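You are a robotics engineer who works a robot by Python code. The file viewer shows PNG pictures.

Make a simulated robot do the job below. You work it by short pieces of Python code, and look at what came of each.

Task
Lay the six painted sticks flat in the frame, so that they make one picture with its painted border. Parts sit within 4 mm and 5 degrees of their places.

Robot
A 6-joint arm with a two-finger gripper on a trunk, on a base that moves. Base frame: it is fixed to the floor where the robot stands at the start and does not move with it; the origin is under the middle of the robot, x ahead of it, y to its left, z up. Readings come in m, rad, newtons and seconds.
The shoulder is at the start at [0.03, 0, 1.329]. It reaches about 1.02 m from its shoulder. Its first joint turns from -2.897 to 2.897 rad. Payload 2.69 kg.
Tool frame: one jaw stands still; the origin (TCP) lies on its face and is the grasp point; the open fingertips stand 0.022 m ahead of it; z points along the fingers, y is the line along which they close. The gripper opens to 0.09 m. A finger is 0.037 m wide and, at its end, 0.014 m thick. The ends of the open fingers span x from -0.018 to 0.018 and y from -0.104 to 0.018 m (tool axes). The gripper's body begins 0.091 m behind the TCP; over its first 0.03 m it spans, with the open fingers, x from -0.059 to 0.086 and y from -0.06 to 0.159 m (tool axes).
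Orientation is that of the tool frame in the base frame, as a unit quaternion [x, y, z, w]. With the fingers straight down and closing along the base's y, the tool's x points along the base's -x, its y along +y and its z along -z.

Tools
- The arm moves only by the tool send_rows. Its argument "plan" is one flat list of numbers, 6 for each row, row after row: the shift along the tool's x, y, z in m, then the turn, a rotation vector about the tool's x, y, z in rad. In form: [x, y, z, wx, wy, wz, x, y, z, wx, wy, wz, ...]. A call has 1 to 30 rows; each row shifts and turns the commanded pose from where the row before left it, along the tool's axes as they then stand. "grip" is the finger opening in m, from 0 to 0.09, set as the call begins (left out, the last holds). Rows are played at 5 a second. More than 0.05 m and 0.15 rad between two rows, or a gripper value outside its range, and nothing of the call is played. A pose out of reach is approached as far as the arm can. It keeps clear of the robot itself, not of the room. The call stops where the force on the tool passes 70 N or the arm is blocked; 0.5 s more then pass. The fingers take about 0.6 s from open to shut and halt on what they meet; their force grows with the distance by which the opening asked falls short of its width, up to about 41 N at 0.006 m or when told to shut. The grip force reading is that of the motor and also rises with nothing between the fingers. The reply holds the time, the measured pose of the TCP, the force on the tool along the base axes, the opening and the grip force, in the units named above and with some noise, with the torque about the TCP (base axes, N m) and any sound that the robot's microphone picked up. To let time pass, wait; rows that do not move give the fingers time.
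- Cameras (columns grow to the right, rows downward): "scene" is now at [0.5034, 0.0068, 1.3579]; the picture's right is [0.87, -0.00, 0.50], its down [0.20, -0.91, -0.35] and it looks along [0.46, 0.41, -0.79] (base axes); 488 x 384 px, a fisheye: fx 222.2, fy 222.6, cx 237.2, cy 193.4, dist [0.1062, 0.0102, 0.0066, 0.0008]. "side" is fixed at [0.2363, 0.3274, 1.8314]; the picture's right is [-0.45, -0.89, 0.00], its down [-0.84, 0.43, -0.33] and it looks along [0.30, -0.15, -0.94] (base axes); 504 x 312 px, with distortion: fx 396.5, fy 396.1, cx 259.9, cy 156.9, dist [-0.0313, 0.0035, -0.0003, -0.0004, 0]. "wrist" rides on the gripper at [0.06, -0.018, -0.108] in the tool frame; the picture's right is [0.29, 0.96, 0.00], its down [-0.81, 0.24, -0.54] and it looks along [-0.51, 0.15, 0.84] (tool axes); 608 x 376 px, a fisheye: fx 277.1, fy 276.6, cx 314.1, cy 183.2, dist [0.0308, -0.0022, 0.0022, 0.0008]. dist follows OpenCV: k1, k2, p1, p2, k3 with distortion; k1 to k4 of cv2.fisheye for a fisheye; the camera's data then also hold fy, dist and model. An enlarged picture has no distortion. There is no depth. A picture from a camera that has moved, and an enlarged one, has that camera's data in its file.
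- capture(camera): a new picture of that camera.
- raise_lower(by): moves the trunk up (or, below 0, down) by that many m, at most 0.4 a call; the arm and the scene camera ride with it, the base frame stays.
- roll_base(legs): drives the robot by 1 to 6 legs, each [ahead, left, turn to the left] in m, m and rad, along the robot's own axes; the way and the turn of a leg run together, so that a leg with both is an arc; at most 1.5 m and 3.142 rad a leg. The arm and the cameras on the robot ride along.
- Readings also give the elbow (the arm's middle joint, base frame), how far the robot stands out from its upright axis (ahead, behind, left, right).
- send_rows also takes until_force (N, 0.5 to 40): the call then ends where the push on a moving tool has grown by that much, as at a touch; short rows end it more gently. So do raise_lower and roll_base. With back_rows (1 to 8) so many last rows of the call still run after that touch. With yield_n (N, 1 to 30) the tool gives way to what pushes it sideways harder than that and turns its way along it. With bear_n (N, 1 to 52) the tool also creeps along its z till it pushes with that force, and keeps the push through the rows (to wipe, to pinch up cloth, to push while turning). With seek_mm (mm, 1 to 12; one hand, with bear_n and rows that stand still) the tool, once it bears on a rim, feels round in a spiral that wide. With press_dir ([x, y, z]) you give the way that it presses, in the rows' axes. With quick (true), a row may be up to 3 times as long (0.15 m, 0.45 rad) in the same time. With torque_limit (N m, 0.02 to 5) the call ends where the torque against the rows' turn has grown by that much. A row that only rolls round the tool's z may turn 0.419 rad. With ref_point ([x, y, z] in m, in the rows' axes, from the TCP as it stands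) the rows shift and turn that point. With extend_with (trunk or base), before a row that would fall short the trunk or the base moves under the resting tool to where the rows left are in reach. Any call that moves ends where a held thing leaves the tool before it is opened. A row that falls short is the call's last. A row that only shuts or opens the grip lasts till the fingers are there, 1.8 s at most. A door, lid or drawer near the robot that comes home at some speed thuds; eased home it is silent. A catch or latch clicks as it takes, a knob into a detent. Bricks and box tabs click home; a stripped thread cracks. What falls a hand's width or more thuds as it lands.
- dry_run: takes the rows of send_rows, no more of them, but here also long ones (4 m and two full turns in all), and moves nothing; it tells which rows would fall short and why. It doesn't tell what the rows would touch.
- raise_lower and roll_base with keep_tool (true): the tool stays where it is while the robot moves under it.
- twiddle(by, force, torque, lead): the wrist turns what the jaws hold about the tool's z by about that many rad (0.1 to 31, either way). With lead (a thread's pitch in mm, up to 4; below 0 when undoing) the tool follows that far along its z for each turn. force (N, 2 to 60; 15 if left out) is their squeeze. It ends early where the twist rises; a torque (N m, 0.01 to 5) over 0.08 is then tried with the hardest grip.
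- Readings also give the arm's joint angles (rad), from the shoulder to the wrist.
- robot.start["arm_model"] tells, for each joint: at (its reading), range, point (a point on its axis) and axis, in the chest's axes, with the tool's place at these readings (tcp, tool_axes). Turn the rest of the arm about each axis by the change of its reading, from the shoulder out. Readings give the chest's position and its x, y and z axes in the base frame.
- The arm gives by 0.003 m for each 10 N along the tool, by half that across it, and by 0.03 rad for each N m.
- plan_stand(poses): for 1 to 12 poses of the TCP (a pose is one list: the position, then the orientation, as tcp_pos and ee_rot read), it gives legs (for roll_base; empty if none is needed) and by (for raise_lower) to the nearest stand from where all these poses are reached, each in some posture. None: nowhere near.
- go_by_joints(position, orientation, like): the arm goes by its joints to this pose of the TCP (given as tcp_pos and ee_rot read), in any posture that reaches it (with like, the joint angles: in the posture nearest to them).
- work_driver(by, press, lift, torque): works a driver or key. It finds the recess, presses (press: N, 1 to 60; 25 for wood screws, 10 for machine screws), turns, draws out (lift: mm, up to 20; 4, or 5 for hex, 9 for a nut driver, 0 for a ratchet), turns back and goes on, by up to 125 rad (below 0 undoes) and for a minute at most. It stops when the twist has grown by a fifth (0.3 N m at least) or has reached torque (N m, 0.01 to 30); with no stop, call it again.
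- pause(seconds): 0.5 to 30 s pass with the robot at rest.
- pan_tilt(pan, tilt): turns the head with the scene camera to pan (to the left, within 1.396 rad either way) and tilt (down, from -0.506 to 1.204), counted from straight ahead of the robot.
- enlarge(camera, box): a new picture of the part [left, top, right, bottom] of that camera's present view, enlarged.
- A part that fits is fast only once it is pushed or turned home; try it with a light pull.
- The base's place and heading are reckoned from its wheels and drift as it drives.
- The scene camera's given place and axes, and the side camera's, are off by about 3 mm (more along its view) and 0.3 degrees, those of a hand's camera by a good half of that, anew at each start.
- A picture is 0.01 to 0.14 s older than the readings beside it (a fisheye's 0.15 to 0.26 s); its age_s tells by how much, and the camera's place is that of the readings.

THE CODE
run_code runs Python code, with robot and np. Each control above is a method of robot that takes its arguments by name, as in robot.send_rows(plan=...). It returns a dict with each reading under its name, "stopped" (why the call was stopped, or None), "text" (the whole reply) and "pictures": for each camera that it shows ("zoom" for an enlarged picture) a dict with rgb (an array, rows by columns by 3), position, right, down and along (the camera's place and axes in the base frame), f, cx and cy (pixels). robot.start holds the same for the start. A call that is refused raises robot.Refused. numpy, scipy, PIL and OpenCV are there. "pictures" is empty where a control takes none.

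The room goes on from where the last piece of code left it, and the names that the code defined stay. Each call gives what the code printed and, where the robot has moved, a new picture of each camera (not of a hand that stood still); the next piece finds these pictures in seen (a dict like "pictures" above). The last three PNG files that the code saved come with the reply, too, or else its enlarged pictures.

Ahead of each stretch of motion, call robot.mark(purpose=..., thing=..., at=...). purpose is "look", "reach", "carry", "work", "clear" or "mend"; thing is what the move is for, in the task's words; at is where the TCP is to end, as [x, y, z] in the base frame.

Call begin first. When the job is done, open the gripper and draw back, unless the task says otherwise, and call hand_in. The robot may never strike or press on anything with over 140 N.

Request:
begin()

```text
The code runs in /workdir/runs/start0.
clock: 0.0
tcp_pos: [0.4677, -0.1416, 1.2568]
ee_rot: [0.0, 1.0, 0.001, 0.0]
ft_force: [0.3, -0.1, 0.0]
torque: [-0.02, 0.0, 0.01]
finger_gap: 0.0901
finger_force: 0.2
joint angles: [0.316, 0.269, 0.0, 2.007, 0.0, 0.864, -0.316]
elbow: [0.1677, -0.0457, 1.7074]
trunk travel left (down, up): [-0.398, 0.142]
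robot x, y, heading: [0.0008, 0.0019, -0.0]
stands out: [0.543, 0.27, 0.27, 0.27]
chest position: [0.0033, -0.001, 1.3276]
chest axes: [[1.0, 0.0, -0.0024], [0.0, 1.0, 0.0007], [0.0024, -0.0007, 1.0]]
head pan, tilt: [-0.525, -0.422]
at 0 s; pictures: scene, wrist, side
```

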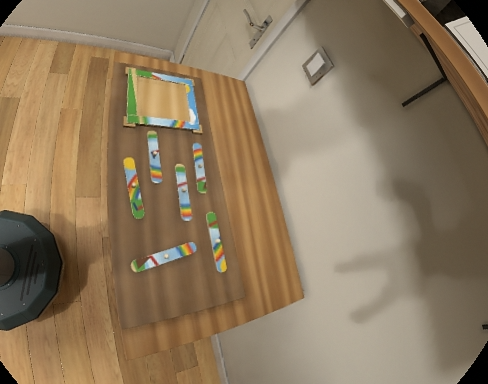

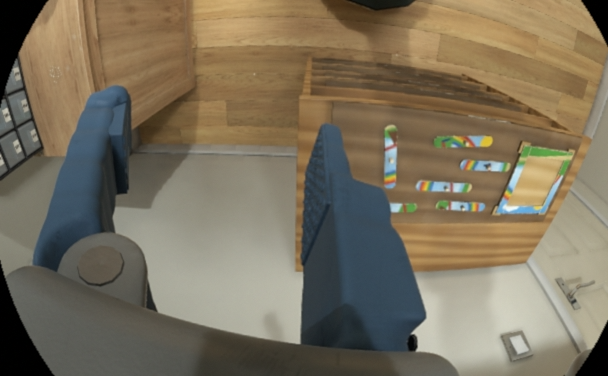

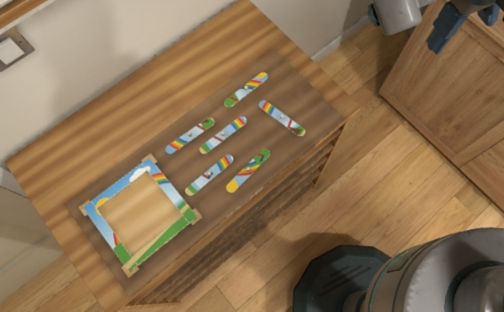

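```python
print(robot.start.keys())
print(robot.start['arm_model'])
for k,p in robot.start['pictures'].items():
    print(k,{a:b for a,b in p.items() if a!='rgb'})
r=robot.enlarge(camera='side',box=[70,140,220,290])
print(r['text']); z1=r['pictures']['zoom']; print({a:b for a,b in z1.items() if a!='rgb'}, z1['rgb'].shape)
r=robot.enlarge(camera='side',box=[160,60,310,210])
z2=r['pictures']['zoom']
r=robot.enlarge(camera='scene',box=[110,55,215,145])
z3=r['pictures']['zoom'];print({a:b for a,b in z3.items() if a!='rgb'}, z3['rgb'].shape)
```

```text
dict_keys(['stopped', 'text', 'clock', 'tcp_pos', 'ee_rot', 'ft_force', 'torque', 'finger_gap', 'finger_force', 'joint angles', 'elbow', 'trunk travel left (down, up)', 'robot x, y, heading', 'stands out', 'chest position', 'chest axes', 'head pan, tilt', 'pictures', 'arm_model'])
{'at': [0.31625, 0.26913, 0.0, 2.00748, 0.00035, 0.86359, -0.31643], 'range': [[-2.86234, 2.86234], [-1.46608, 2.05949], [0.0, 0.0], [0.03491, 2.56563], [-2.86234, 2.86234], [-2.00713, 2.00713], [-3.00197, 3.00197]], 'point': [[0.0272, 0.0008, -0.1724], [0.0268, 0.0009, 0.0007], [0.0573, -0.0091, 0.1181], [0.1646, -0.0442, 0.3816], [0.2758, -0.0806, 0.3342], [0.4603, -0.1409, 0.1696], [0.4606, -0.141, 0.0996]], 'axis': [[0.0024, -0.0007, -1.0], [0.3109, 0.9504, 0.0001], [0.0, 0.0, 0.0], [0.3109, 0.9504, 0.0001], [0.7249, -0.2371, -0.6468], [0.3112, 0.9504, 0.0004], [0.0038, -0.0008, -1.0]], 'slides': [False, False, False, False, False, False, False], 'tcp': [0.4612, -0.1411, -0.0684], 'tool_axes': [[-1.0, 0.0001, -0.0038], [0.0001, 1.0, -0.0008], [0.0038, -0.0008, -1.0]]}
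scene {'position': array([0.5034, 0.0068, 1.3579]), 'right': array([ 8.657e-01, -3.000e-04,  5.005e-01]), 'down': array([ 0.2047, -0.9123, -0.3547]), 'along': array([ 0.4567,  0.4095, -0.7897]), 'f': 222.2, 'cx': 237.2, 'cy': 193.4, 'fy': 222.6, 'dist': array([0.1062, 0.0102, 0.0066, 0.0008]), 'model': 'fisheye', 'age_s': 0.186}
wrist {'position': array([ 0.4074, -0.1602,  1.3651]), 'right': array([-2.882e-01,  9.575e-01, -4.000e-04]), 'down': array([0.8081, 0.2435, 0.5364]), 'along': array([ 0.5137,  0.1542, -0.844 ]), 'f': 277.1, 'cx': 314.1, 'cy': 183.2, 'fy': 276.6, 'dist': array([ 0.0308, -0.0022,  0.0022,  0.0008]), 'model': 'fisheye', 'age_s': 0.176}
side {'position': array([0.2363, 0.3274, 1.8314]), 'right': array([-0.4527, -0.8917,  0.    ]), 'down': array([-0.8403,  0.4267, -0.3343]), 'along': array([ 0.2981, -0.1514, -0.9425]), 'f': 396.5, 'cx': 259.9, 'cy': 156.9, 'fy': 396.1, 'dist': array([-0.0313,  0.0035, -0.0003, -0.0004,  0.    ]), 'model': 'radial', 'age_s': 0.105}
2.06 times; it has an f, cx and cy of its own
{'position': array([0.2363, 0.3274, 1.8314]), 'right': array([-0.4527, -0.8917,  0.    ]), 'down': array([-0.8403,  0.4267, -0.3343]), 'along': array([ 0.2981, -0.1514, -0.9425]), 'f': 817.2, 'cx': 490.7, 'cy': 35.0, 'age_s': 0.105} (313, 504, 3)
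{'position': array([0.5034, 0.0068, 1.3579]), 'right': array([ 8.657e-01, -3.000e-04,  5.005e-01]), 'down': array([ 0.2047, -0.9123, -0.3547]), 'along': array([ 0.4567,  0.4095, -0.7897]), 'f': 840.1, 'cx': 572.6, 'cy': 647.2, 'age_s': 0.186} (488, 488, 3)
at 0 s; pictures: 002_zoom.png, 003_zoom.png, 004_zoom.png
```

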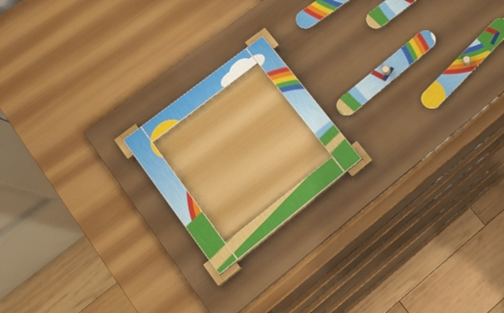

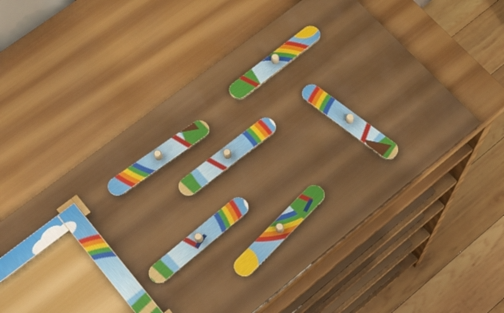

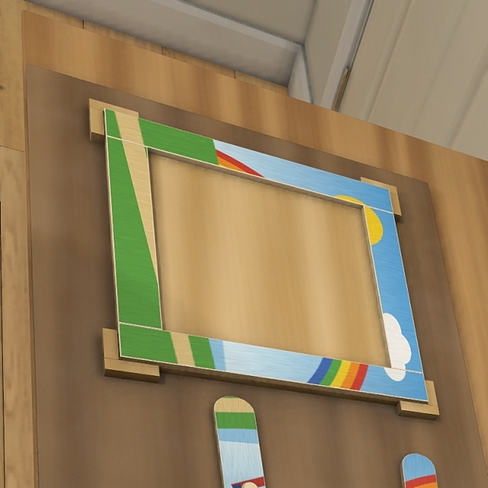

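```python
import cv2
from PIL import Image
def zoom(cam,box):
    return robot.enlarge(camera=cam,box=box)['pictures']['zoom']
Z={}
Z['s1']=zoom('side',[160,105,250,161])
Z['s2']=zoom('side',[182,143,272,199])
Z['s3']=zoom('side',[215,66,329,138])
for k in Z: print(k,{a:b for a,b in Z[k].items() if a!='rgb'}, Z[k]['rgb'].shape)
```

```text
s1 {'position': array([0.2363, 0.3274, 1.8314]), 'right': array([-0.4527, -0.8917,  0.    ]), 'down': array([-0.8403,  0.4267, -0.3343]), 'along': array([ 0.2981, -0.1514, -0.9425]), 'f': 2207.3, 'cx': 558.2, 'cy': 289.6, 'age_s': 0.105} (313, 504, 3)
s2 {'position': array([0.2363, 0.3274, 1.8314]), 'right': array([-0.4527, -0.8917,  0.    ]), 'down': array([-0.8403,  0.4267, -0.3343]), 'along': array([ 0.2981, -0.1514, -0.9425]), 'f': 2207.3, 'cx': 435.3, 'cy': 77.5, 'age_s': 0.105} (313, 504, 3)
s3 {'position': array([0.2363, 0.3274, 1.8314]), 'right': array([-0.4527, -0.8917,  0.    ]), 'down': array([-0.8403,  0.4267, -0.3343]), 'along': array([ 0.2981, -0.1514, -0.9425]), 'f': 1713.1, 'cx': 199.3, 'cy': 394.1, 'age_s': 0.105} (313, 504, 3)
at 0 s; pictures: 005_zoom.png, 006_zoom.png, 007_zoom.png
```

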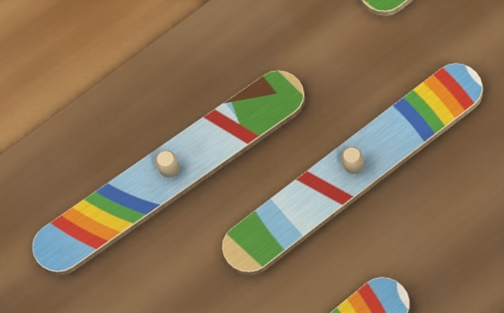

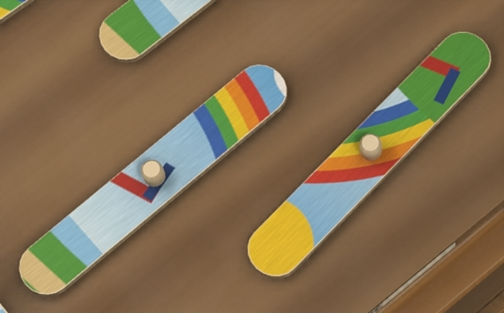

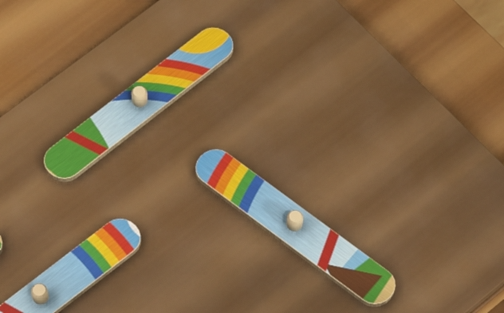

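```python
Z['c1']=zoom('scene',[115,125,215,225])
Z['c2']=zoom('scene',[125,195,235,290])
Z['w1']=zoom('wrist',[375,110,585,230])
for k in ['c1','c2','w1']: print(k,{a:b for a,b in Z[k].items() if a!='rgb'}, Z[k]['rgb'].shape)
```

```text
c1 {'position': array([0.5034, 0.0068, 1.3579]), 'right': array([ 8.657e-01, -3.000e-04,  5.005e-01]), 'down': array([ 0.2047, -0.9123, -0.3547]), 'along': array([ 0.4567,  0.4095, -0.7897]), 'f': 968.5, 'cx': 585.1, 'cy': 333.0, 'age_s': 0.186} (488, 488, 3)
c2 {'position': array([0.5034, 0.0068, 1.3579]), 'right': array([ 8.657e-01, -3.000e-04,  5.005e-01]), 'down': array([ 0.2047, -0.9123, -0.3547]), 'along': array([ 0.4567,  0.4095, -0.7897]), 'f': 885.3, 'cx': 496.6, 'cy': 27.2, 'age_s': 0.186} (488, 488, 3)
w1 {'position': array([ 0.4074, -0.1602,  1.3651]), 'right': array([-2.882e-01,  9.575e-01, -4.000e-04]), 'down': array([0.8081, 0.2435, 0.5364]), 'along': array([ 0.5137,  0.1542, -0.844 ]), 'f': 496.2, 'cx': -110.9, 'cy': 340.1, 'age_s': 0.176} (608, 608, 3)
at 0 s; pictures: 008_zoom.png, 009_zoom.png, 010_zoom.png
```

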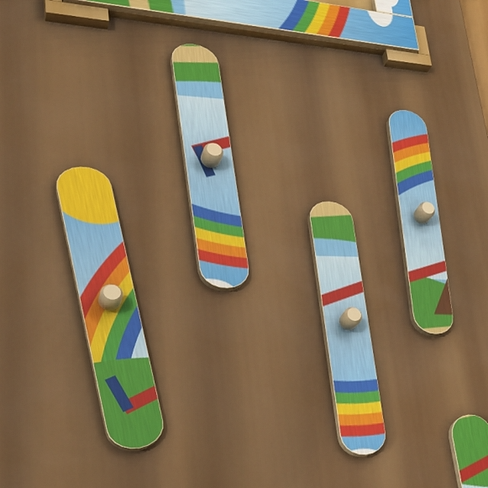

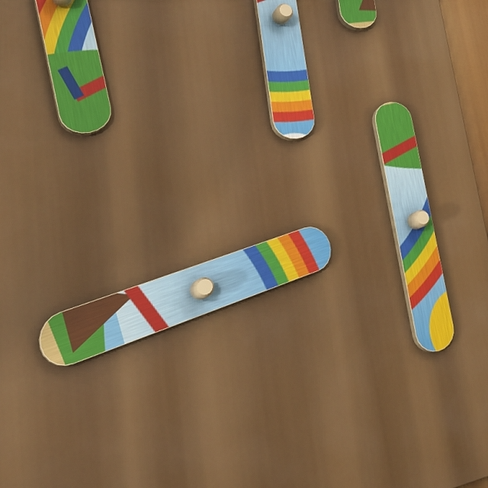

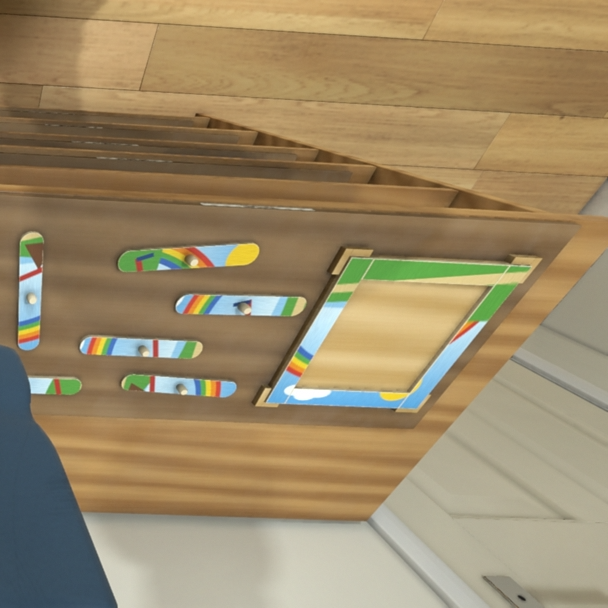

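```python
def ray(p,u,v):
    if 'model' in p and p.get('model')=='fisheye':
        K=np.array([[p['f'],0,p['cx']],[0,p['fy'],p['cy']],[0,0,1.]])
        x,y=cv2.fisheye.undistortPoints(np.array([[[u,v]]],float),K,np.array(p['dist'],float))[0,0]
    elif 'model' in p:
        K=np.array([[p['f'],0,p['cx']],[0,p['fy'],p['cy']],[0,0,1.]])
        x,y=cv2.undistortPoints(np.array([[[u,v]]],float),K,np.array(p['dist'],float))[0,0]
    else:
        x,y=(u-p['cx'])/p['f'],(v-p['cy'])/p['f']
    d=x*p['right']+y*p['down']+p['along']
    return np.array(p['position']),d/np.linalg.norm(d)
def proj(p,P):
    P=np.atleast_2d(np.array(P,float))-p['position']
    c=np.stack([P@p['right'],P@p['down'],P@p['along']],1)
    if p.get('model')=='fisheye':
        r=np.hypot(c[:,0],c[:,1]);th=np.arctan2(r,c[:,2]);k=p['dist']
        td=th*(1+k[0]*th**2+k[1]*th**4+k[2]*th**6+k[3]*th**8)
        return np.stack([p['f']*td*c[:,0]/r+p['cx'],p['fy']*td*c[:,1]/r+p['cy']],1)
    if 'model' in p:
        K=np.array([[p['f'],0,p['cx']],[0,p['fy'],p['cy']],[0,0,1.]])
        return cv2.projectPoints(c,np.zeros(3),np.zeros(3),K,np.array(p['dist'],float))[0][:,0]
    return np.stack([p['f']*c[:,0]/c[:,2]+p['cx'],p['f']*c[:,1]/c[:,2]+p['cy']],1)
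def tri(obs):
    A=np.zeros((3,3));b=np.zeros(3);rs=[ray(*o) for o in obs]
    for o,d in rs:
        M=np.eye(3)-np.outer(d,d);A+=M;b+=M@o
    P=np.linalg.solve(A,b)
    return P,[np.linalg.norm(np.cross(P-o,d)) for o,d in rs]
def onz(p,u,v,z):
    o,d=ray(p,u,v);return o+d*(z-o[2])/d[2]
np.set_printoptions(precision=4,suppress=True,linewidth=150)
K={'A':[('s2',370,144),('c1',110,294),('w1',192,261)],
'B':[('s2',152,170),('c1',212,152),('w1',246,310)],
'C':[('s1',351,156),('c1',351,316),('w1',145,352)],
'D':[('s1',165,159),('c1',426,210),('w1',183,391)],
'E':[('s3',139,94),('c2',421,218)],
'F':[('s3',295,217),('c2',204,287),('w1',31,299)]}
for k,o in K.items():
    P,e=tri([(Z[a],u,v) for a,u,v in o]);print(k,P,np.array(e))
# points on stick tops
print(tri([(Z['s2'],151,201),(Z['c1'],192,146)]))
print(tri([(Z['s3'],381,277),(Z['c2'],73,353)]))
print(tri([(Z['s1'],277,93),(Z['c1'],435,314)]))
# frame inner corners
for a,b,c in [((152,144),(363,206),(409,391)),((260,63),(390,369),(297,387)),((333,158),(162,330),(362,279)),((224,246),(148,148),(495,285))]:
    print(tri([(z1,*a),(z3,*b),(Z['w1'],*c)]))
```

```text
A [0.5188 0.2146 0.8742] [0.0049 0.0053 0.0043]
B [0.5522 0.3083 0.8754] [0.0046 0.0054 0.0044]
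C [0.6372 0.2311 0.8736] [0.0052 0.0048 0.004 ]
D [0.6752 0.3098 0.8742] [0.0051 0.0051 0.0044]
E [0.7287 0.1185 0.8831] [0.0021 0.0021]
F [0.6119 0.0692 0.8716] [0.0044 0.0038 0.003 ]
(array([0.5406, 0.3137, 0.8762]), [np.float64(0.003190112604066569), np.float64(0.003190112604066708)])
(array([0.5549, 0.0391, 0.8721]), [np.float64(0.002515826709888302), np.float64(0.0025158267098882785)])
(array([0.6848, 0.2477, 0.8749]), [np.float64(0.002493212575159924), np.float64(0.002493212575160043)])
(array([0.5958, 0.5956, 0.8684]), [np.float64(0.004749847421224649), np.float64(0.006488555870667433), np.float64(0.006596783865545991)])
(array([0.6296, 0.443 , 0.8742]), [np.float64(0.004801609261788653), np.float64(0.004094641024313239), np.float64(0.004821580082181074)])
(array([0.4834, 0.4093, 0.8712]), [np.float64(0.00330813557942951), np.float64(0.005247013099499739), np.float64(0.004658215287704414)])
(array([0.447 , 0.5606, 0.8685]), [np.float64(0.0034107981258539723), np.float64(0.005382169597822895), np.float64(0.004967912901616377)])
at 0 s; pictures: none, as the robot has not moved
```

```python
def ortho(p,c,ex,ey,w,h,res,z):
    # image columns along ex, rows along ey
    us=(np.arange(w)-(w-1)/2)*res; vs=(np.arange(h)-(h-1)/2)*res
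    U,V=np.meshgrid(us,vs)
    P=np.zeros((h,w,3));P[...,0]=c[0]+U*ex[0]+V*ey[0];P[...,1]=c[1]+U*ex[1]+V*ey[1];P[...,2]=z
    uv=proj(p,P.reshape(-1,3)).reshape(h,w,2).astype(np.float32)
    return cv2.remap(np.ascontiguousarray(p['rgb']),uv[...,0],uv[...,1],cv2.INTER_CUBIC)
S0=robot.start['pictures']
im=ortho(S0['side'],(0.5,0.3),(0,-1),(-1,0),1000,900,0.001,0.865)
Image.fromarray(im).save('o1.png')
im=ortho(S0['scene'],(0.5,0.3),(0,-1),(-1,0),1000,900,0.001,0.865)
Image.fromarray(im).save('o2.png')
im=ortho(S0['side'],(0.3,0.0),(0,-1),(-1,0),1000,900,0.002,0.0)
Image.fromarray(im).save('o3.png')
```

```text
at 0 s; pictures: o1.png, o2.png, o3.png
```

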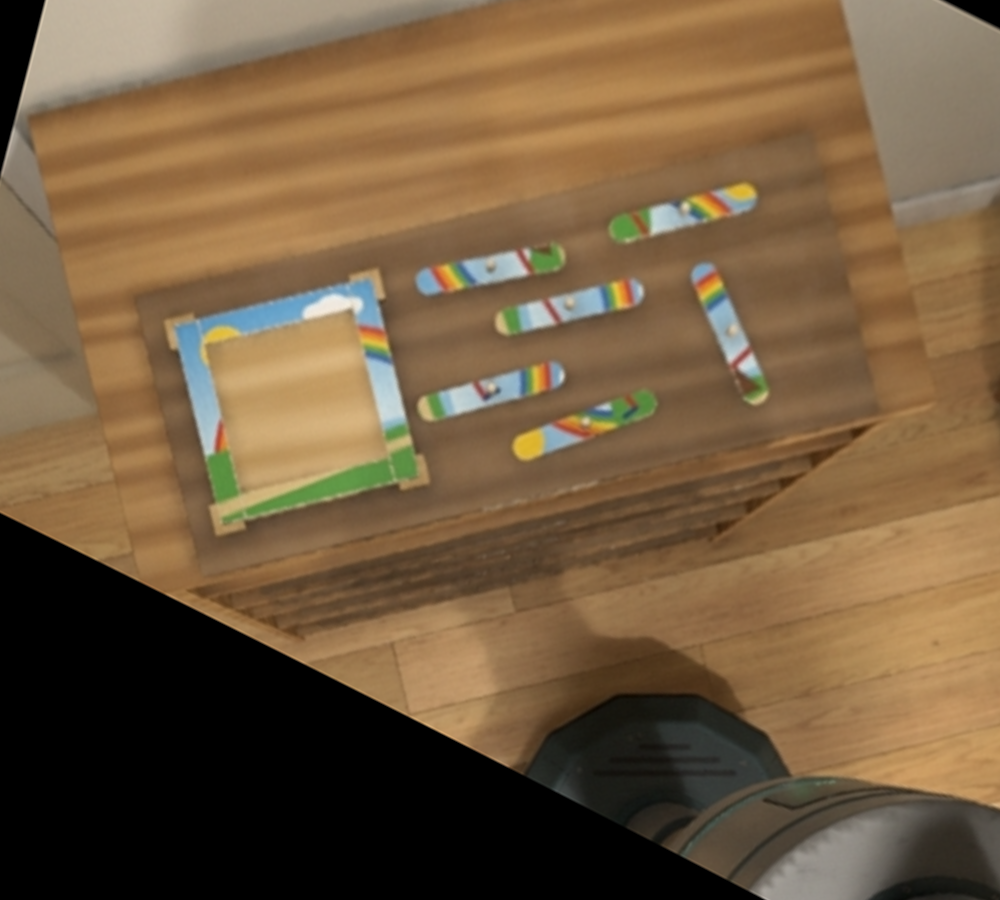

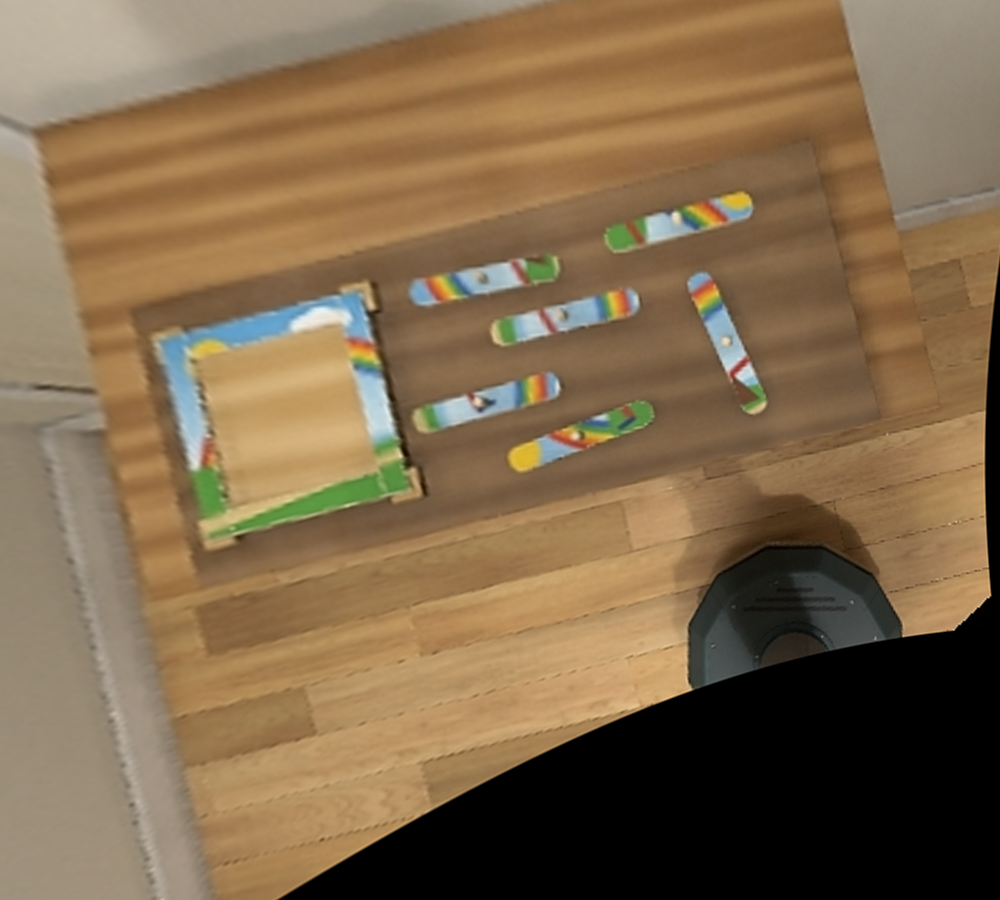

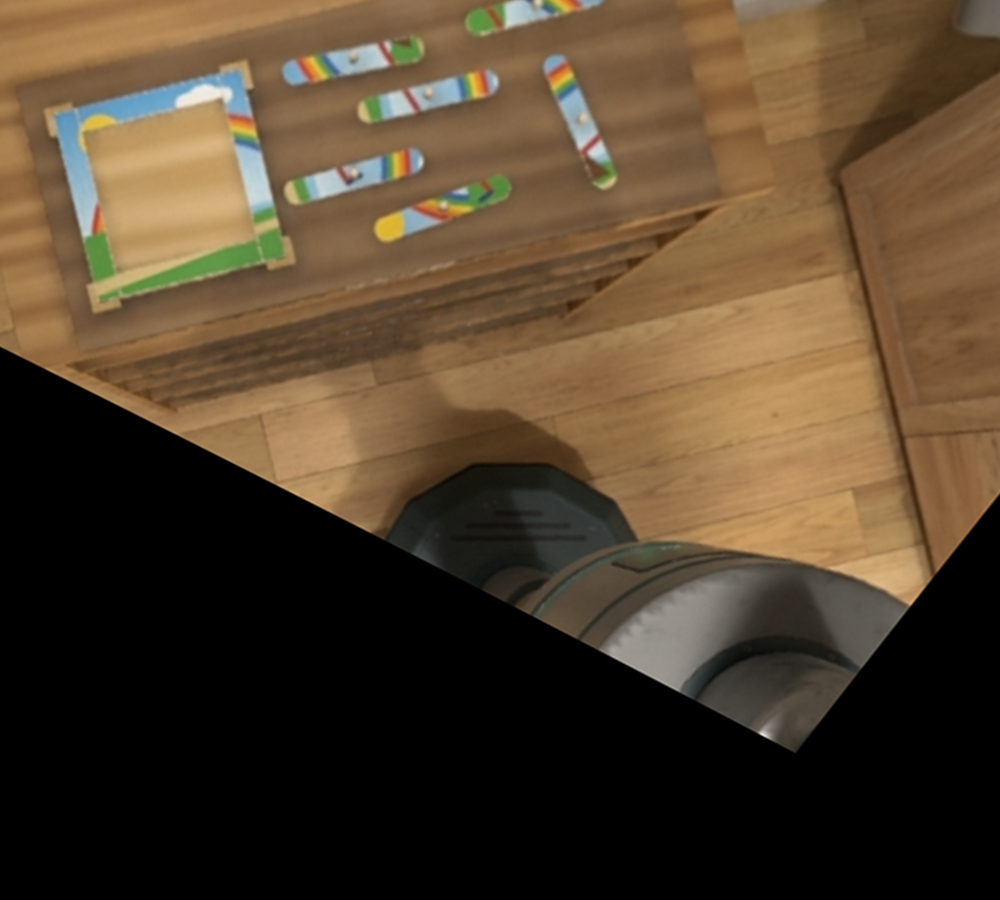

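```python
Z['g1']=zoom('side',[360,0,504,80])
Z['g2']=zoom('wrist',[260,110,440,290])
Z['g3']=zoom('wrist',[20,70,200,250])
```

```text
at 0 s; pictures: 011_zoom.png, 012_zoom.png, 013_zoom.png
```

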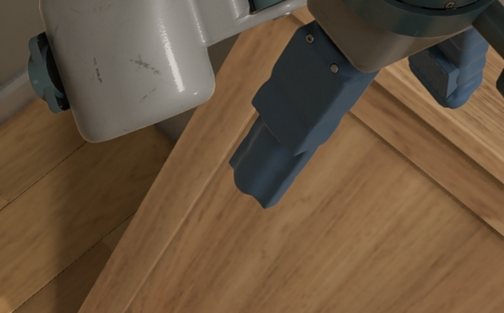

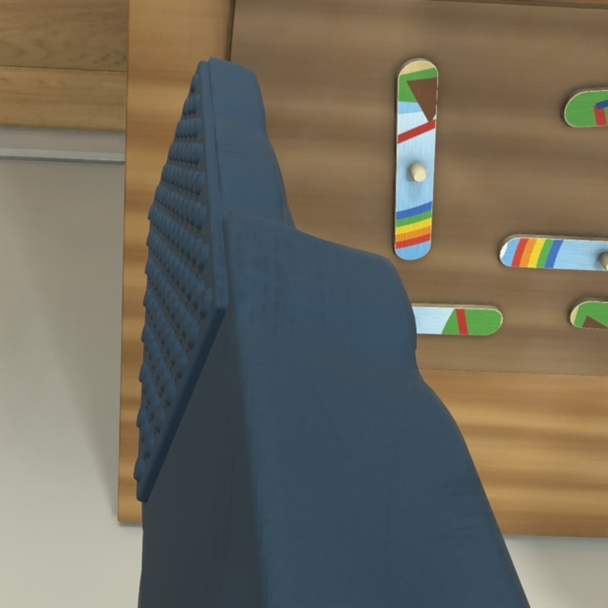

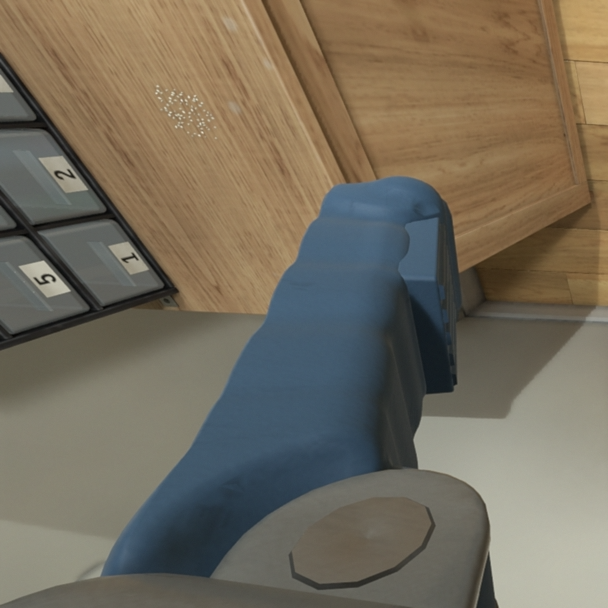

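```python
from scipy.spatial.transform import Rotation as Rot
st=robot.start
T0=np.array(st['tcp_pos']);R0=Rot.from_quat(st['ee_rot']).as_matrix()
def tool_on(p,u,v,ax,val,T=T0,R=R0):
    o,d=ray(p,u,v);o=R.T@(o-T);d=R.T@d
    return o+d*(val-o[ax])/d[ax]
for uv in [(201,61),(186,90),(150,210),(137,498),(218,305)]:
    print('pad',uv,tool_on(Z['g2'],*uv,1,0.0), tool_on(Z['g2'],*uv,2,0.022))
for uv in [(230,162),(235,183),(245,194),(266,208),(308,160),(252,102),(298,154)]:
    print('side',uv,tool_on(Z['g1'],*uv,1,0.0),tool_on(Z['g1'],*uv,1,0.014))
def draw(p,pts,T=T0,R=R0,sc=1,name='d.png',lines=None):
    im=cv2.resize(np.ascontiguousarray(p['rgb']),None,fx=sc,fy=sc,interpolation=cv2.INTER_CUBIC)
    for poly in pts:
        uv=(proj(p,np.array(poly)@R.T+T)+0.5)*sc-0.5
        cv2.polylines(im,[np.round(uv*16).astype(np.int32)],True,(255,0,0),1,cv2.LINE_AA,4)
    Image.fromarray(im).save(name)
box=[[(-.018,0,.022),(.018,0,.022),(.018,.014,.022),(-.018,.014,.022)],[(-.018,0,.022),(.018,0,.022),(.018,0,0),(-.018,0,0)],[(-.018,-.09,.022),(.018,-.09,.022),(.018,-.104,.022),(-.018,-.104,.022)]]
draw(S0['wrist'],box,sc=2,name='d1.png');draw(Z['g1'],box,sc=2,name='d2.png')
```

```text
pad (201, 61) [0.0127 0.     0.0299] [ 0.0154 -0.001   0.022 ]
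pad (186, 90) [0.0042 0.     0.037 ] [ 0.01   -0.0019  0.022 ]
pad (150, 210) [-0.0196  0.      0.0324] [-0.0137 -0.0014  0.022 ]
pad (137, 498) [-0.0177  0.     -0.0394] [-0.0873  0.0164  0.022 ]
pad (218, 305) [ 0.0132  0.     -0.0404] [-0.0302  0.0169  0.022 ]
side (230, 162) [-0.0219  0.      0.0299] [-0.0144  0.014   0.012 ]
side (235, 183) [-0.0126  0.      0.0367] [-0.0053  0.014   0.0186]
side (245, 194) [-0.0041  0.      0.0358] [0.0029 0.014  0.0176]
side (266, 208) [0.0103 0.     0.0296] [0.0169 0.014  0.0116]
side (308, 160) [ 0.0132  0.     -0.0148] [ 0.0197  0.014  -0.0315]
side (252, 102) [-0.03    0.     -0.0095] [-0.0223  0.014  -0.0263]
side (298, 154) [ 0.007   0.     -0.0121] [ 0.0137  0.014  -0.0288]
at 0 s; pictures: d1.png, d2.png
```

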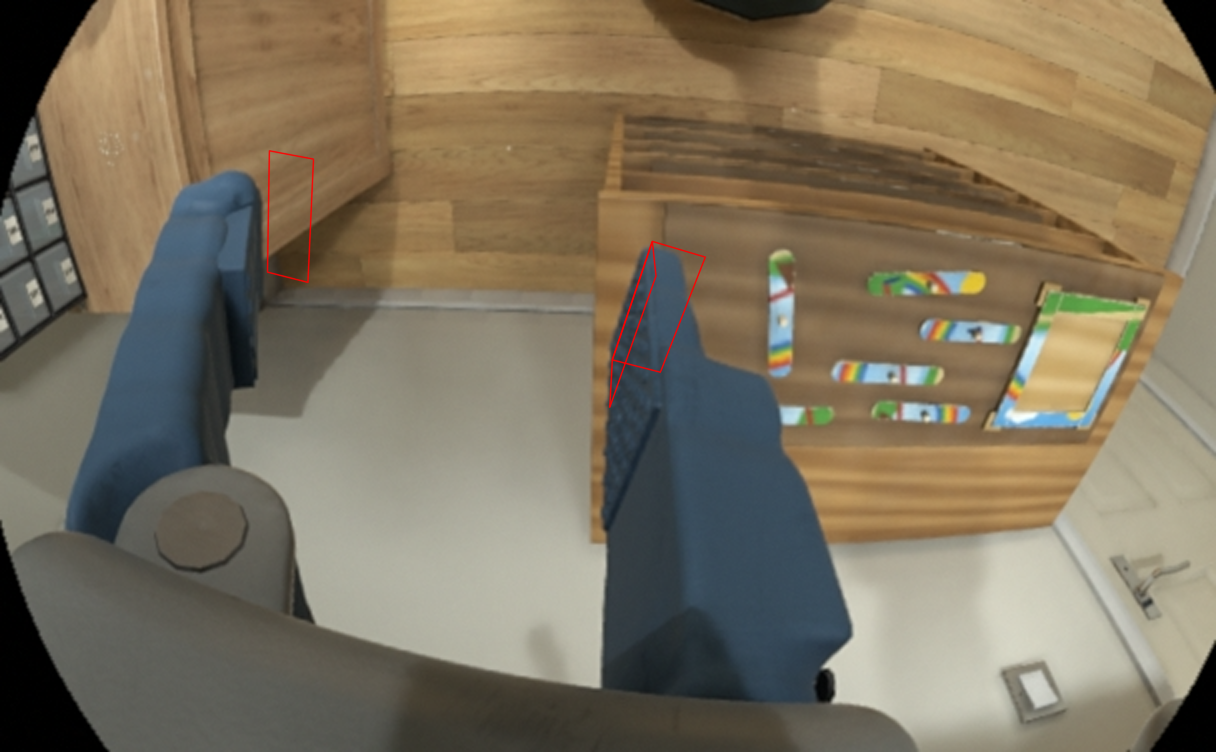

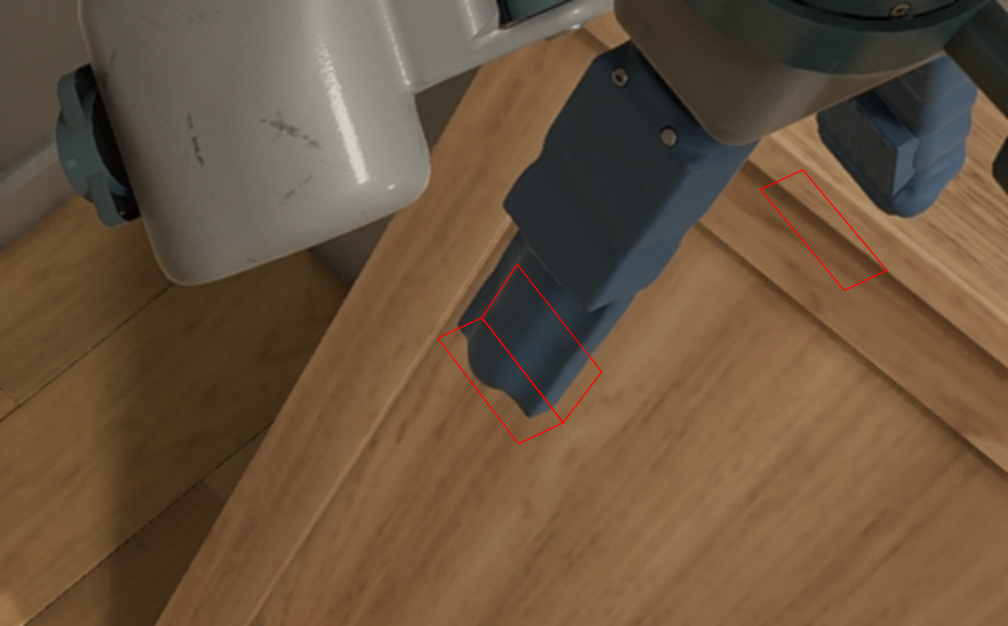

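```python
def zoom_at(cam,pic,P,half):
    uv=proj(pic,P)[0]
    H,W=pic['rgb'].shape[:2]
    hw=half; hh=half*(H/W if cam=='side' else 1)
    return zoom(cam,[float(uv[0]-hw),float(uv[1]-hh),float(uv[0]+hw),float(uv[1]+hh)])
def o2w(u,v): return np.array([0.5-(v-449.5)*.001,0.3-(u-499.5)*.001])
ends={'A':((513,450),(657,399)),'B':((565,372),(418,411)),'C':((644,289),(495,324)),'D':((416,285),(566,254)),'E':((758,192),(609,232)),'F':((699,263),(761,404))}  # (sky end, ground end)
ST={}
for k,(a,b) in ends.items():
    a=o2w(*a);b=o2w(*b);c=(a+b)/2;d=a-b
    ST[k]=dict(c=c,ang=np.arctan2(d[1],d[0]))
    print(k,c,np.linalg.norm(d),np.degrees(ST[k]['ang']))
    Z['side'+k]=zoom_at('side',S0['side'],[*c,0.865],45)
fc=o2w(298,402)
Z['sideFr']=zoom_at('side',S0['side'],[*fc,0.868],104)
ims=[]
for k in 'AEDFCB':
    a=ST[k]['ang'];up=np.array([np.cos(a),np.sin(a)]);rt=np.array([up[1],-up[0]])
    ims.append(ortho(Z['side'+k],ST[k]['c'],rt,-up,104,620,0.00025,0.865))
a=np.radians(12.5);up=np.array([np.cos(a),np.sin(a)]);rt=np.array([up[1],-up[0]])
fc=onz(S0['side'],*proj(S0['side'],[*fc,0.865])[0],0.87)[:2];print(fc)
F=ortho(Z['sideFr'],fc,rt,-up,960,960,0.00025,0.87)
Image.fromarray(F).save('f0.png')
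F=F.copy();F[170:790,168:792]=np.hstack(ims)
Image.fromarray(F).save('f1.png')
```

```text
A [0.525  0.2145] 0.15276452467768817 109.50244850666222
B [0.558 0.308] 0.15208550226763895 -75.14138555207532
C [0.643 0.23 ] 0.15305554547287725 -76.7809150929834
D [0.68   0.3085] 0.15316984037335812 101.676737830954
E [0.7375 0.116 ] 0.15427572718998933 -74.97289058597136
F [0.616  0.0695] 0.15402921800749364 23.735875339447695
[0.5459 0.5006]
at 0 s; pictures: f0.png, f1.png
```

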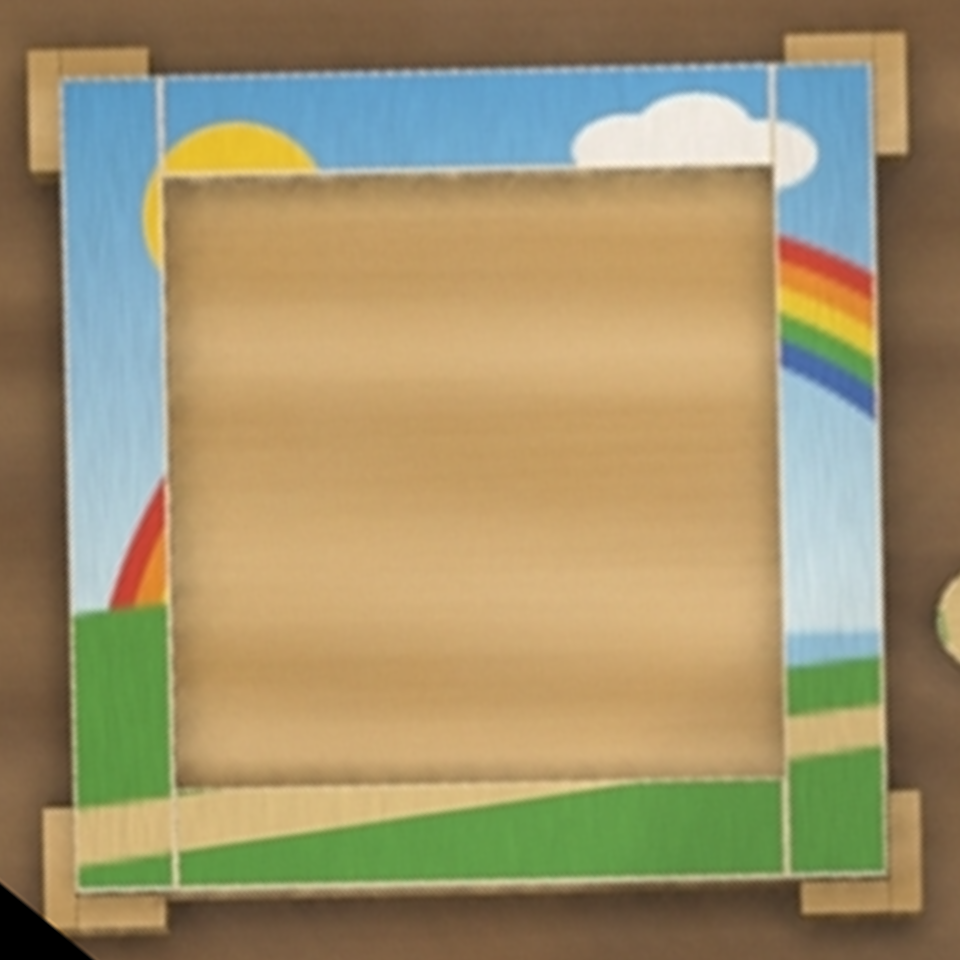

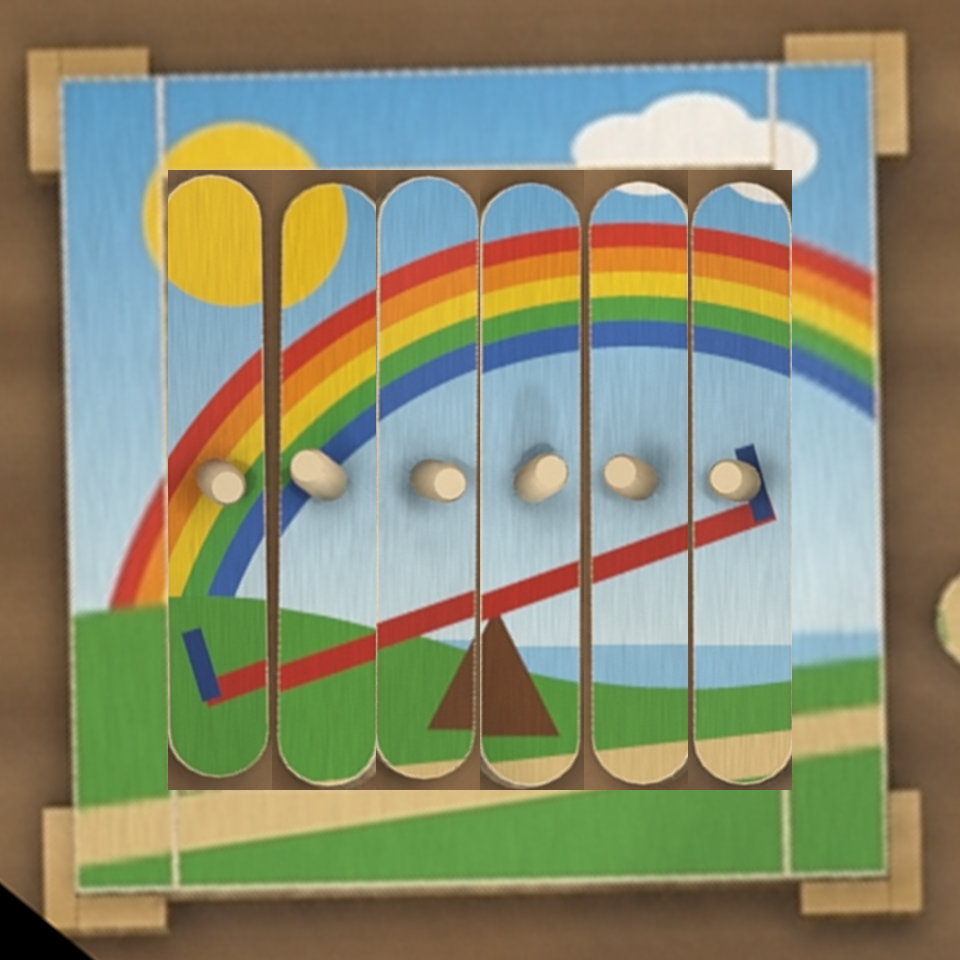

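```python
def Rpsi(psi):
    return Rot.from_euler('z',psi).as_matrix()@np.diag([-1.,1,-1])
def quat(R): return Rot.from_matrix(R).as_quat().tolist()
DELTA=np.radians(25)
poses=[]
for k in 'AEDFCB':
    poses.append([*ST[k]['c'],0.89]+quat(Rpsi(ST[k]['ang']-np.pi/2+DELTA)))
fa=np.radians(13.5)
for s in (0.063,-0.063):
    poses.append([fc[0]-s*np.sin(fa),fc[1]+s*np.cos(fa),0.89]+quat(Rpsi(fa-np.pi/2+DELTA)))
r=robot.plan_stand(poses=[[float(x) for x in p] for p in poses]);print(r)
for uv in [(5,38),(60,45),(110,55)]: print('wall',onz(S0['scene'],*uv,0))
for uv in [(380,92),(440,150),(504,210)]: print('cab',onz(S0['side'],*uv,0))
for uv in [(314,188),(180,308)]: print('dresser foot',onz(S0['side'],*uv,0))
```

```text
{'stopped': None, 'text': 'legs: [[0.15, 0.075, 0.0]]\nby: 0.0', 'legs': [[0.15, 0.075, 0.0]], 'by': 0.0, 'pictures': {}}
wall [-0.777   1.5572  0.    ]
wall [-0.3501  1.6435  0.    ]
wall [0.0577 1.7039 0.    ]
cab [ 0.8525 -0.6894  0.    ]
cab [ 0.443  -0.7807  0.    ]
cab [ 0.0537 -0.8768  0.    ]
dresser foot [ 0.5581 -0.1256  0.    ]
dresser foot [0.3515 0.6575 0.    ]
at 0 s; pictures: scene, wrist, side
```

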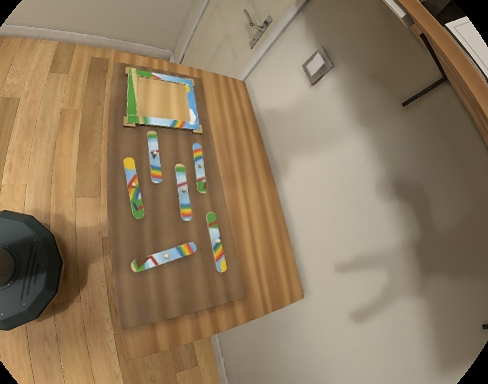

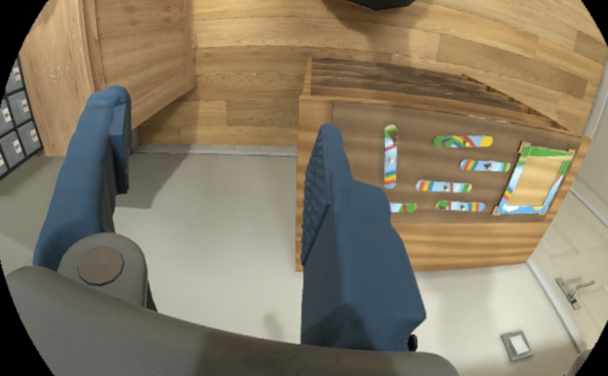

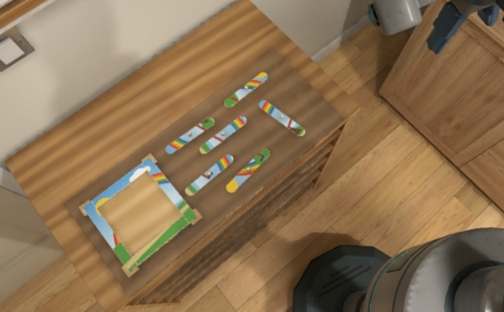

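```python
def rows_from(T,R,poses):
    rows=[]
    for T2,R2 in poses:
        rows.append([*(R.T@(T2-T)),*Rot.from_matrix(R.T@R2).as_rotvec()]);T,R=T2,R2
    return np.array(rows)
def flat(rows): return [float(x) for x in np.ravel(rows)]
sh=np.array([0.08,0.2,0])
for i,k in enumerate('AEDFCB'):
    s=0.0253*(2.5-i)
    pk=np.array([*ST[k]['c'],0.89])-sh; ps=ST[k]['ang']-np.pi/2+DELTA
    pl=np.array([fc[0]-s*np.sin(fa),fc[1]+s*np.cos(fa),0.89])-sh; pp=fa-np.pi/2+DELTA
    path=[((T0+pk)/2,Rpsi(ps/2)),(pk,Rpsi(ps)),((pk+pl)/2+[0,0,.06],Rpsi((ps+pp)/2)),(pl,Rpsi(pp))]
    r=robot.dry_run(plan=flat(rows_from(T0,R0,path)));print(k,r['text'])
```

```text
A every row is in reach
E every row is in reach
D every row is in reach
F every row is in reach
C every row is in reach
B every row is in reach
at 0 s; pictures: scene, wrist, side
```

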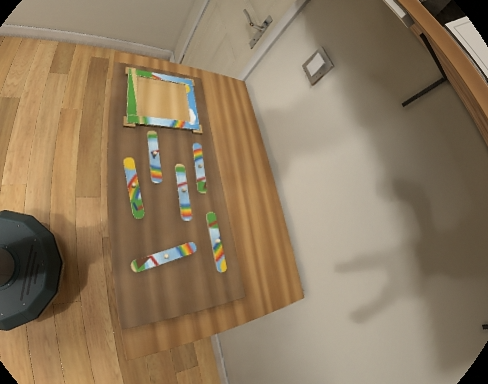

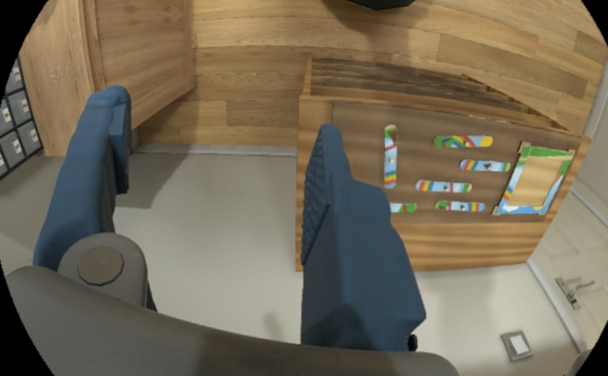

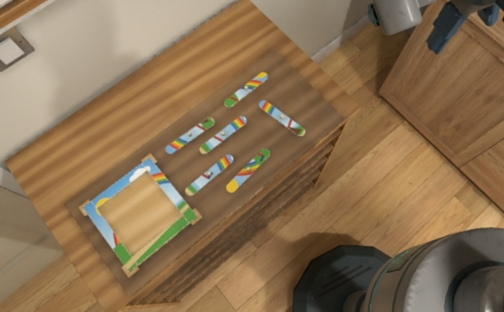

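```python
robot.mark(purpose='reach',thing='painted sticks',at=[0.548,0.058,1.257])
r=robot.roll_base(legs=[[0.08,0.2,0.0]]);print(r['text']);last=r
for k,p in r['pictures'].items():
    print(k,{a:b for a,b in p.items() if a!='rgb'})
```

```text
clock: 2.0
tcp_pos: [0.5475, 0.0573, 1.2569]
ee_rot: [0.001, 1.0, 0.001, 0.0]
ft_force: [-0.3, 0.5, 0.4]
torque: [0.0, -0.01, -0.02]
finger_gap: 0.0901
finger_force: 0.0
joint angles: [0.316, 0.271, 0.0, 2.005, 0.0, 0.866, -0.316]
elbow: [0.2499, 0.1557, 1.7095]
trunk travel left (down, up): [-0.398, 0.142]
robot x, y, heading: [0.0842, 0.2019, -0.005]
stands out: [0.544, 0.27, 0.27, 0.27]
chest position: [0.0845, 0.1998, 1.3289]
chest axes: [[1.0, -0.001, -0.0026], [0.001, 1.0, 0.0003], [0.0026, -0.0003, 1.0]]
head pan, tilt: [-0.525, -0.422]
at 2 s; pictures: scene, wrist, side
```

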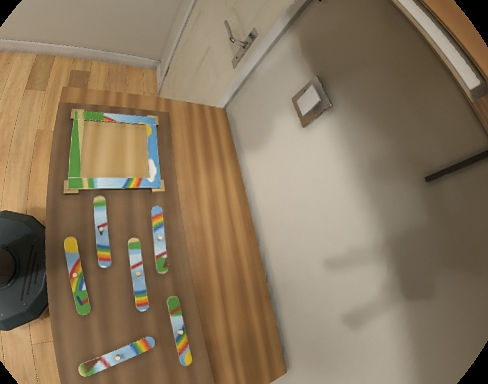

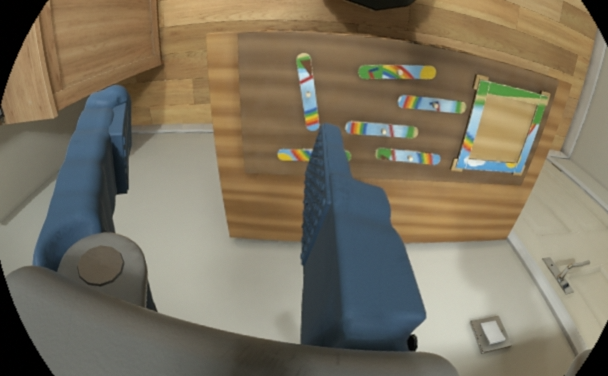

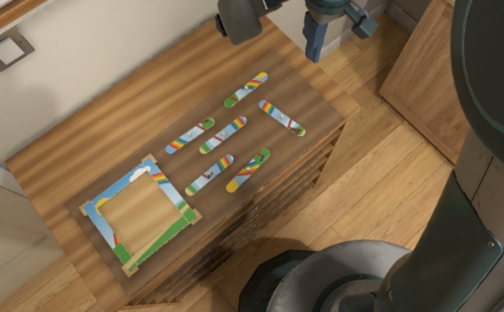

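```python
def pose(r): return np.array(r['tcp_pos']),Rot.from_quat(r['ee_rot']).as_matrix()
S1=dict(seen)
for k,p in S1.items():
    print(k,{a:b for a,b in p.items() if a!='rgb'})
def zoom_pts(cam,pic,P,mar=4):
    uv=proj(pic,P);H,W=pic['rgb'].shape[:2]
    lo=np.maximum(uv.min(0)-mar,0);hi=np.minimum(uv.max(0)+mar,[W,H])
    return zoom(cam,[float(lo[0]),float(lo[1]),float(hi[0]),float(hi[1])])
def rect(c,a,hw,hl,z):
    up=np.array([np.cos(a),np.sin(a)]);rt=np.array([up[1],-up[0]])
    return np.array([[*(np.array(c[:2])+i*hw*rt+j*hl*up),z] for i,j in ((-1,1),(1,1),(1,-1),(-1,-1))])
V1={}
for cam in ('wrist','scene'):
    for k in 'AEDFCB':
        V1[cam,k]=zoom_pts(cam,S1[cam],rect(ST[k]['c'],ST[k]['ang'],.02,.082,.865))
    V1[cam,'Fr']=zoom_pts(cam,S1[cam],rect(fc,fa,.11,.11,.87))
for k,p in V1.items(): print(k,p['f'],p['position'],p['along'],p['right'])
r=robot.capture(camera='wrist');print(r.keys(),r['text'])
```

```text
scene {'position': array([0.5849, 0.2077, 1.3575]), 'right': array([ 0.8666, -0.0014,  0.4991]), 'down': array([ 0.2032, -0.9124, -0.3553]), 'along': array([ 0.4559,  0.4093, -0.7904]), 'f': 222.2, 'cx': 237.2, 'cy': 193.4, 'fy': 222.6, 'dist': array([0.1062, 0.0102, 0.0066, 0.0008]), 'model': 'fisheye', 'age_s': 0.176}
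wrist {'position': array([0.4887, 0.0413, 1.3657]), 'right': array([-0.2874,  0.9578,  0.0021]), 'down': array([0.8104, 0.2421, 0.5337]), 'along': array([ 0.5106,  0.155 , -0.8457]), 'f': 277.1, 'cx': 314.1, 'cy': 183.2, 'fy': 276.6, 'dist': array([ 0.0308, -0.0022,  0.0022,  0.0008]), 'model': 'fisheye', 'age_s': 0.2}
side {'position': array([0.2363, 0.3274, 1.8314]), 'right': array([-0.4527, -0.8917,  0.    ]), 'down': array([-0.8403,  0.4267, -0.3343]), 'along': array([ 0.2981, -0.1514, -0.9425]), 'f': 396.5, 'cx': 259.9, 'cy': 156.9, 'fy': 396.1, 'dist': array([-0.0313,  0.0035, -0.0003, -0.0004,  0.    ]), 'model': 'radial', 'age_s': 0.129}
('wrist', 'A') 1513.8 [0.4887 0.0413 1.3657] [ 0.5106  0.155  -0.8457] [-0.2874  0.9578  0.0021]
('wrist', 'E') 1856.0 [0.4887 0.0413 1.3657] [ 0.5106  0.155  -0.8457] [-0.2874  0.9578  0.0021]
('wrist', 'D') 1789.0 [0.4887 0.0413 1.3657] [ 0.5106  0.155  -0.8457] [-0.2874  0.9578  0.0021]
('wrist', 'F') 1587.4 [0.4887 0.0413 1.3657] [ 0.5106  0.155  -0.8457] [-0.2874  0.9578  0.0021]
('wrist', 'C') 1715.6 [0.4887 0.0413 1.3657] [ 0.5106  0.155  -0.8457] [-0.2874  0.9578  0.0021]
('wrist', 'B') 1548.9 [0.4887 0.0413 1.3657] [ 0.5106  0.155  -0.8457] [-0.2874  0.9578  0.0021]
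('wrist', 'Fr') 857.3 [0.4887 0.0413 1.3657] [ 0.5106  0.155  -0.8457] [-0.2874  0.9578  0.0021]
('scene', 'A') 836.4 [0.5849 0.2077 1.3575] [ 0.4559  0.4093 -0.7904] [ 0.8666 -0.0014  0.4991]
('scene', 'E') 892.0 [0.5849 0.2077 1.3575] [ 0.4559  0.4093 -0.7904] [ 0.8666 -0.0014  0.4991]
('scene', 'D') 1219.2 [0.5849 0.2077 1.3575] [ 0.4559  0.4093 -0.7904] [ 0.8666 -0.0014  0.4991]
('scene', 'F') 703.3 [0.5849 0.2077 1.3575] [ 0.4559  0.4093 -0.7904] [ 0.8666 -0.0014  0.4991]
('scene', 'C') 1009.2 [0.5849 0.2077 1.3575] [ 0.4559  0.4093 -0.7904] [ 0.8666 -0.0014  0.4991]
('scene', 'B') 1083.8 [0.5849 0.2077 1.3575] [ 0.4559  0.4093 -0.7904] [ 0.8666 -0.0014  0.4991]
('scene', 'Fr') 755.5 [0.5849 0.2077 1.3575] [ 0.4559  0.4093 -0.7904] [ 0.8666 -0.0014  0.4991]
dict_keys(['stopped', 'text', 'taken', 'pictures']) taken
at 2 s; pictures: 043_zoom.png, 044_zoom.png, 045_zoom.png
```

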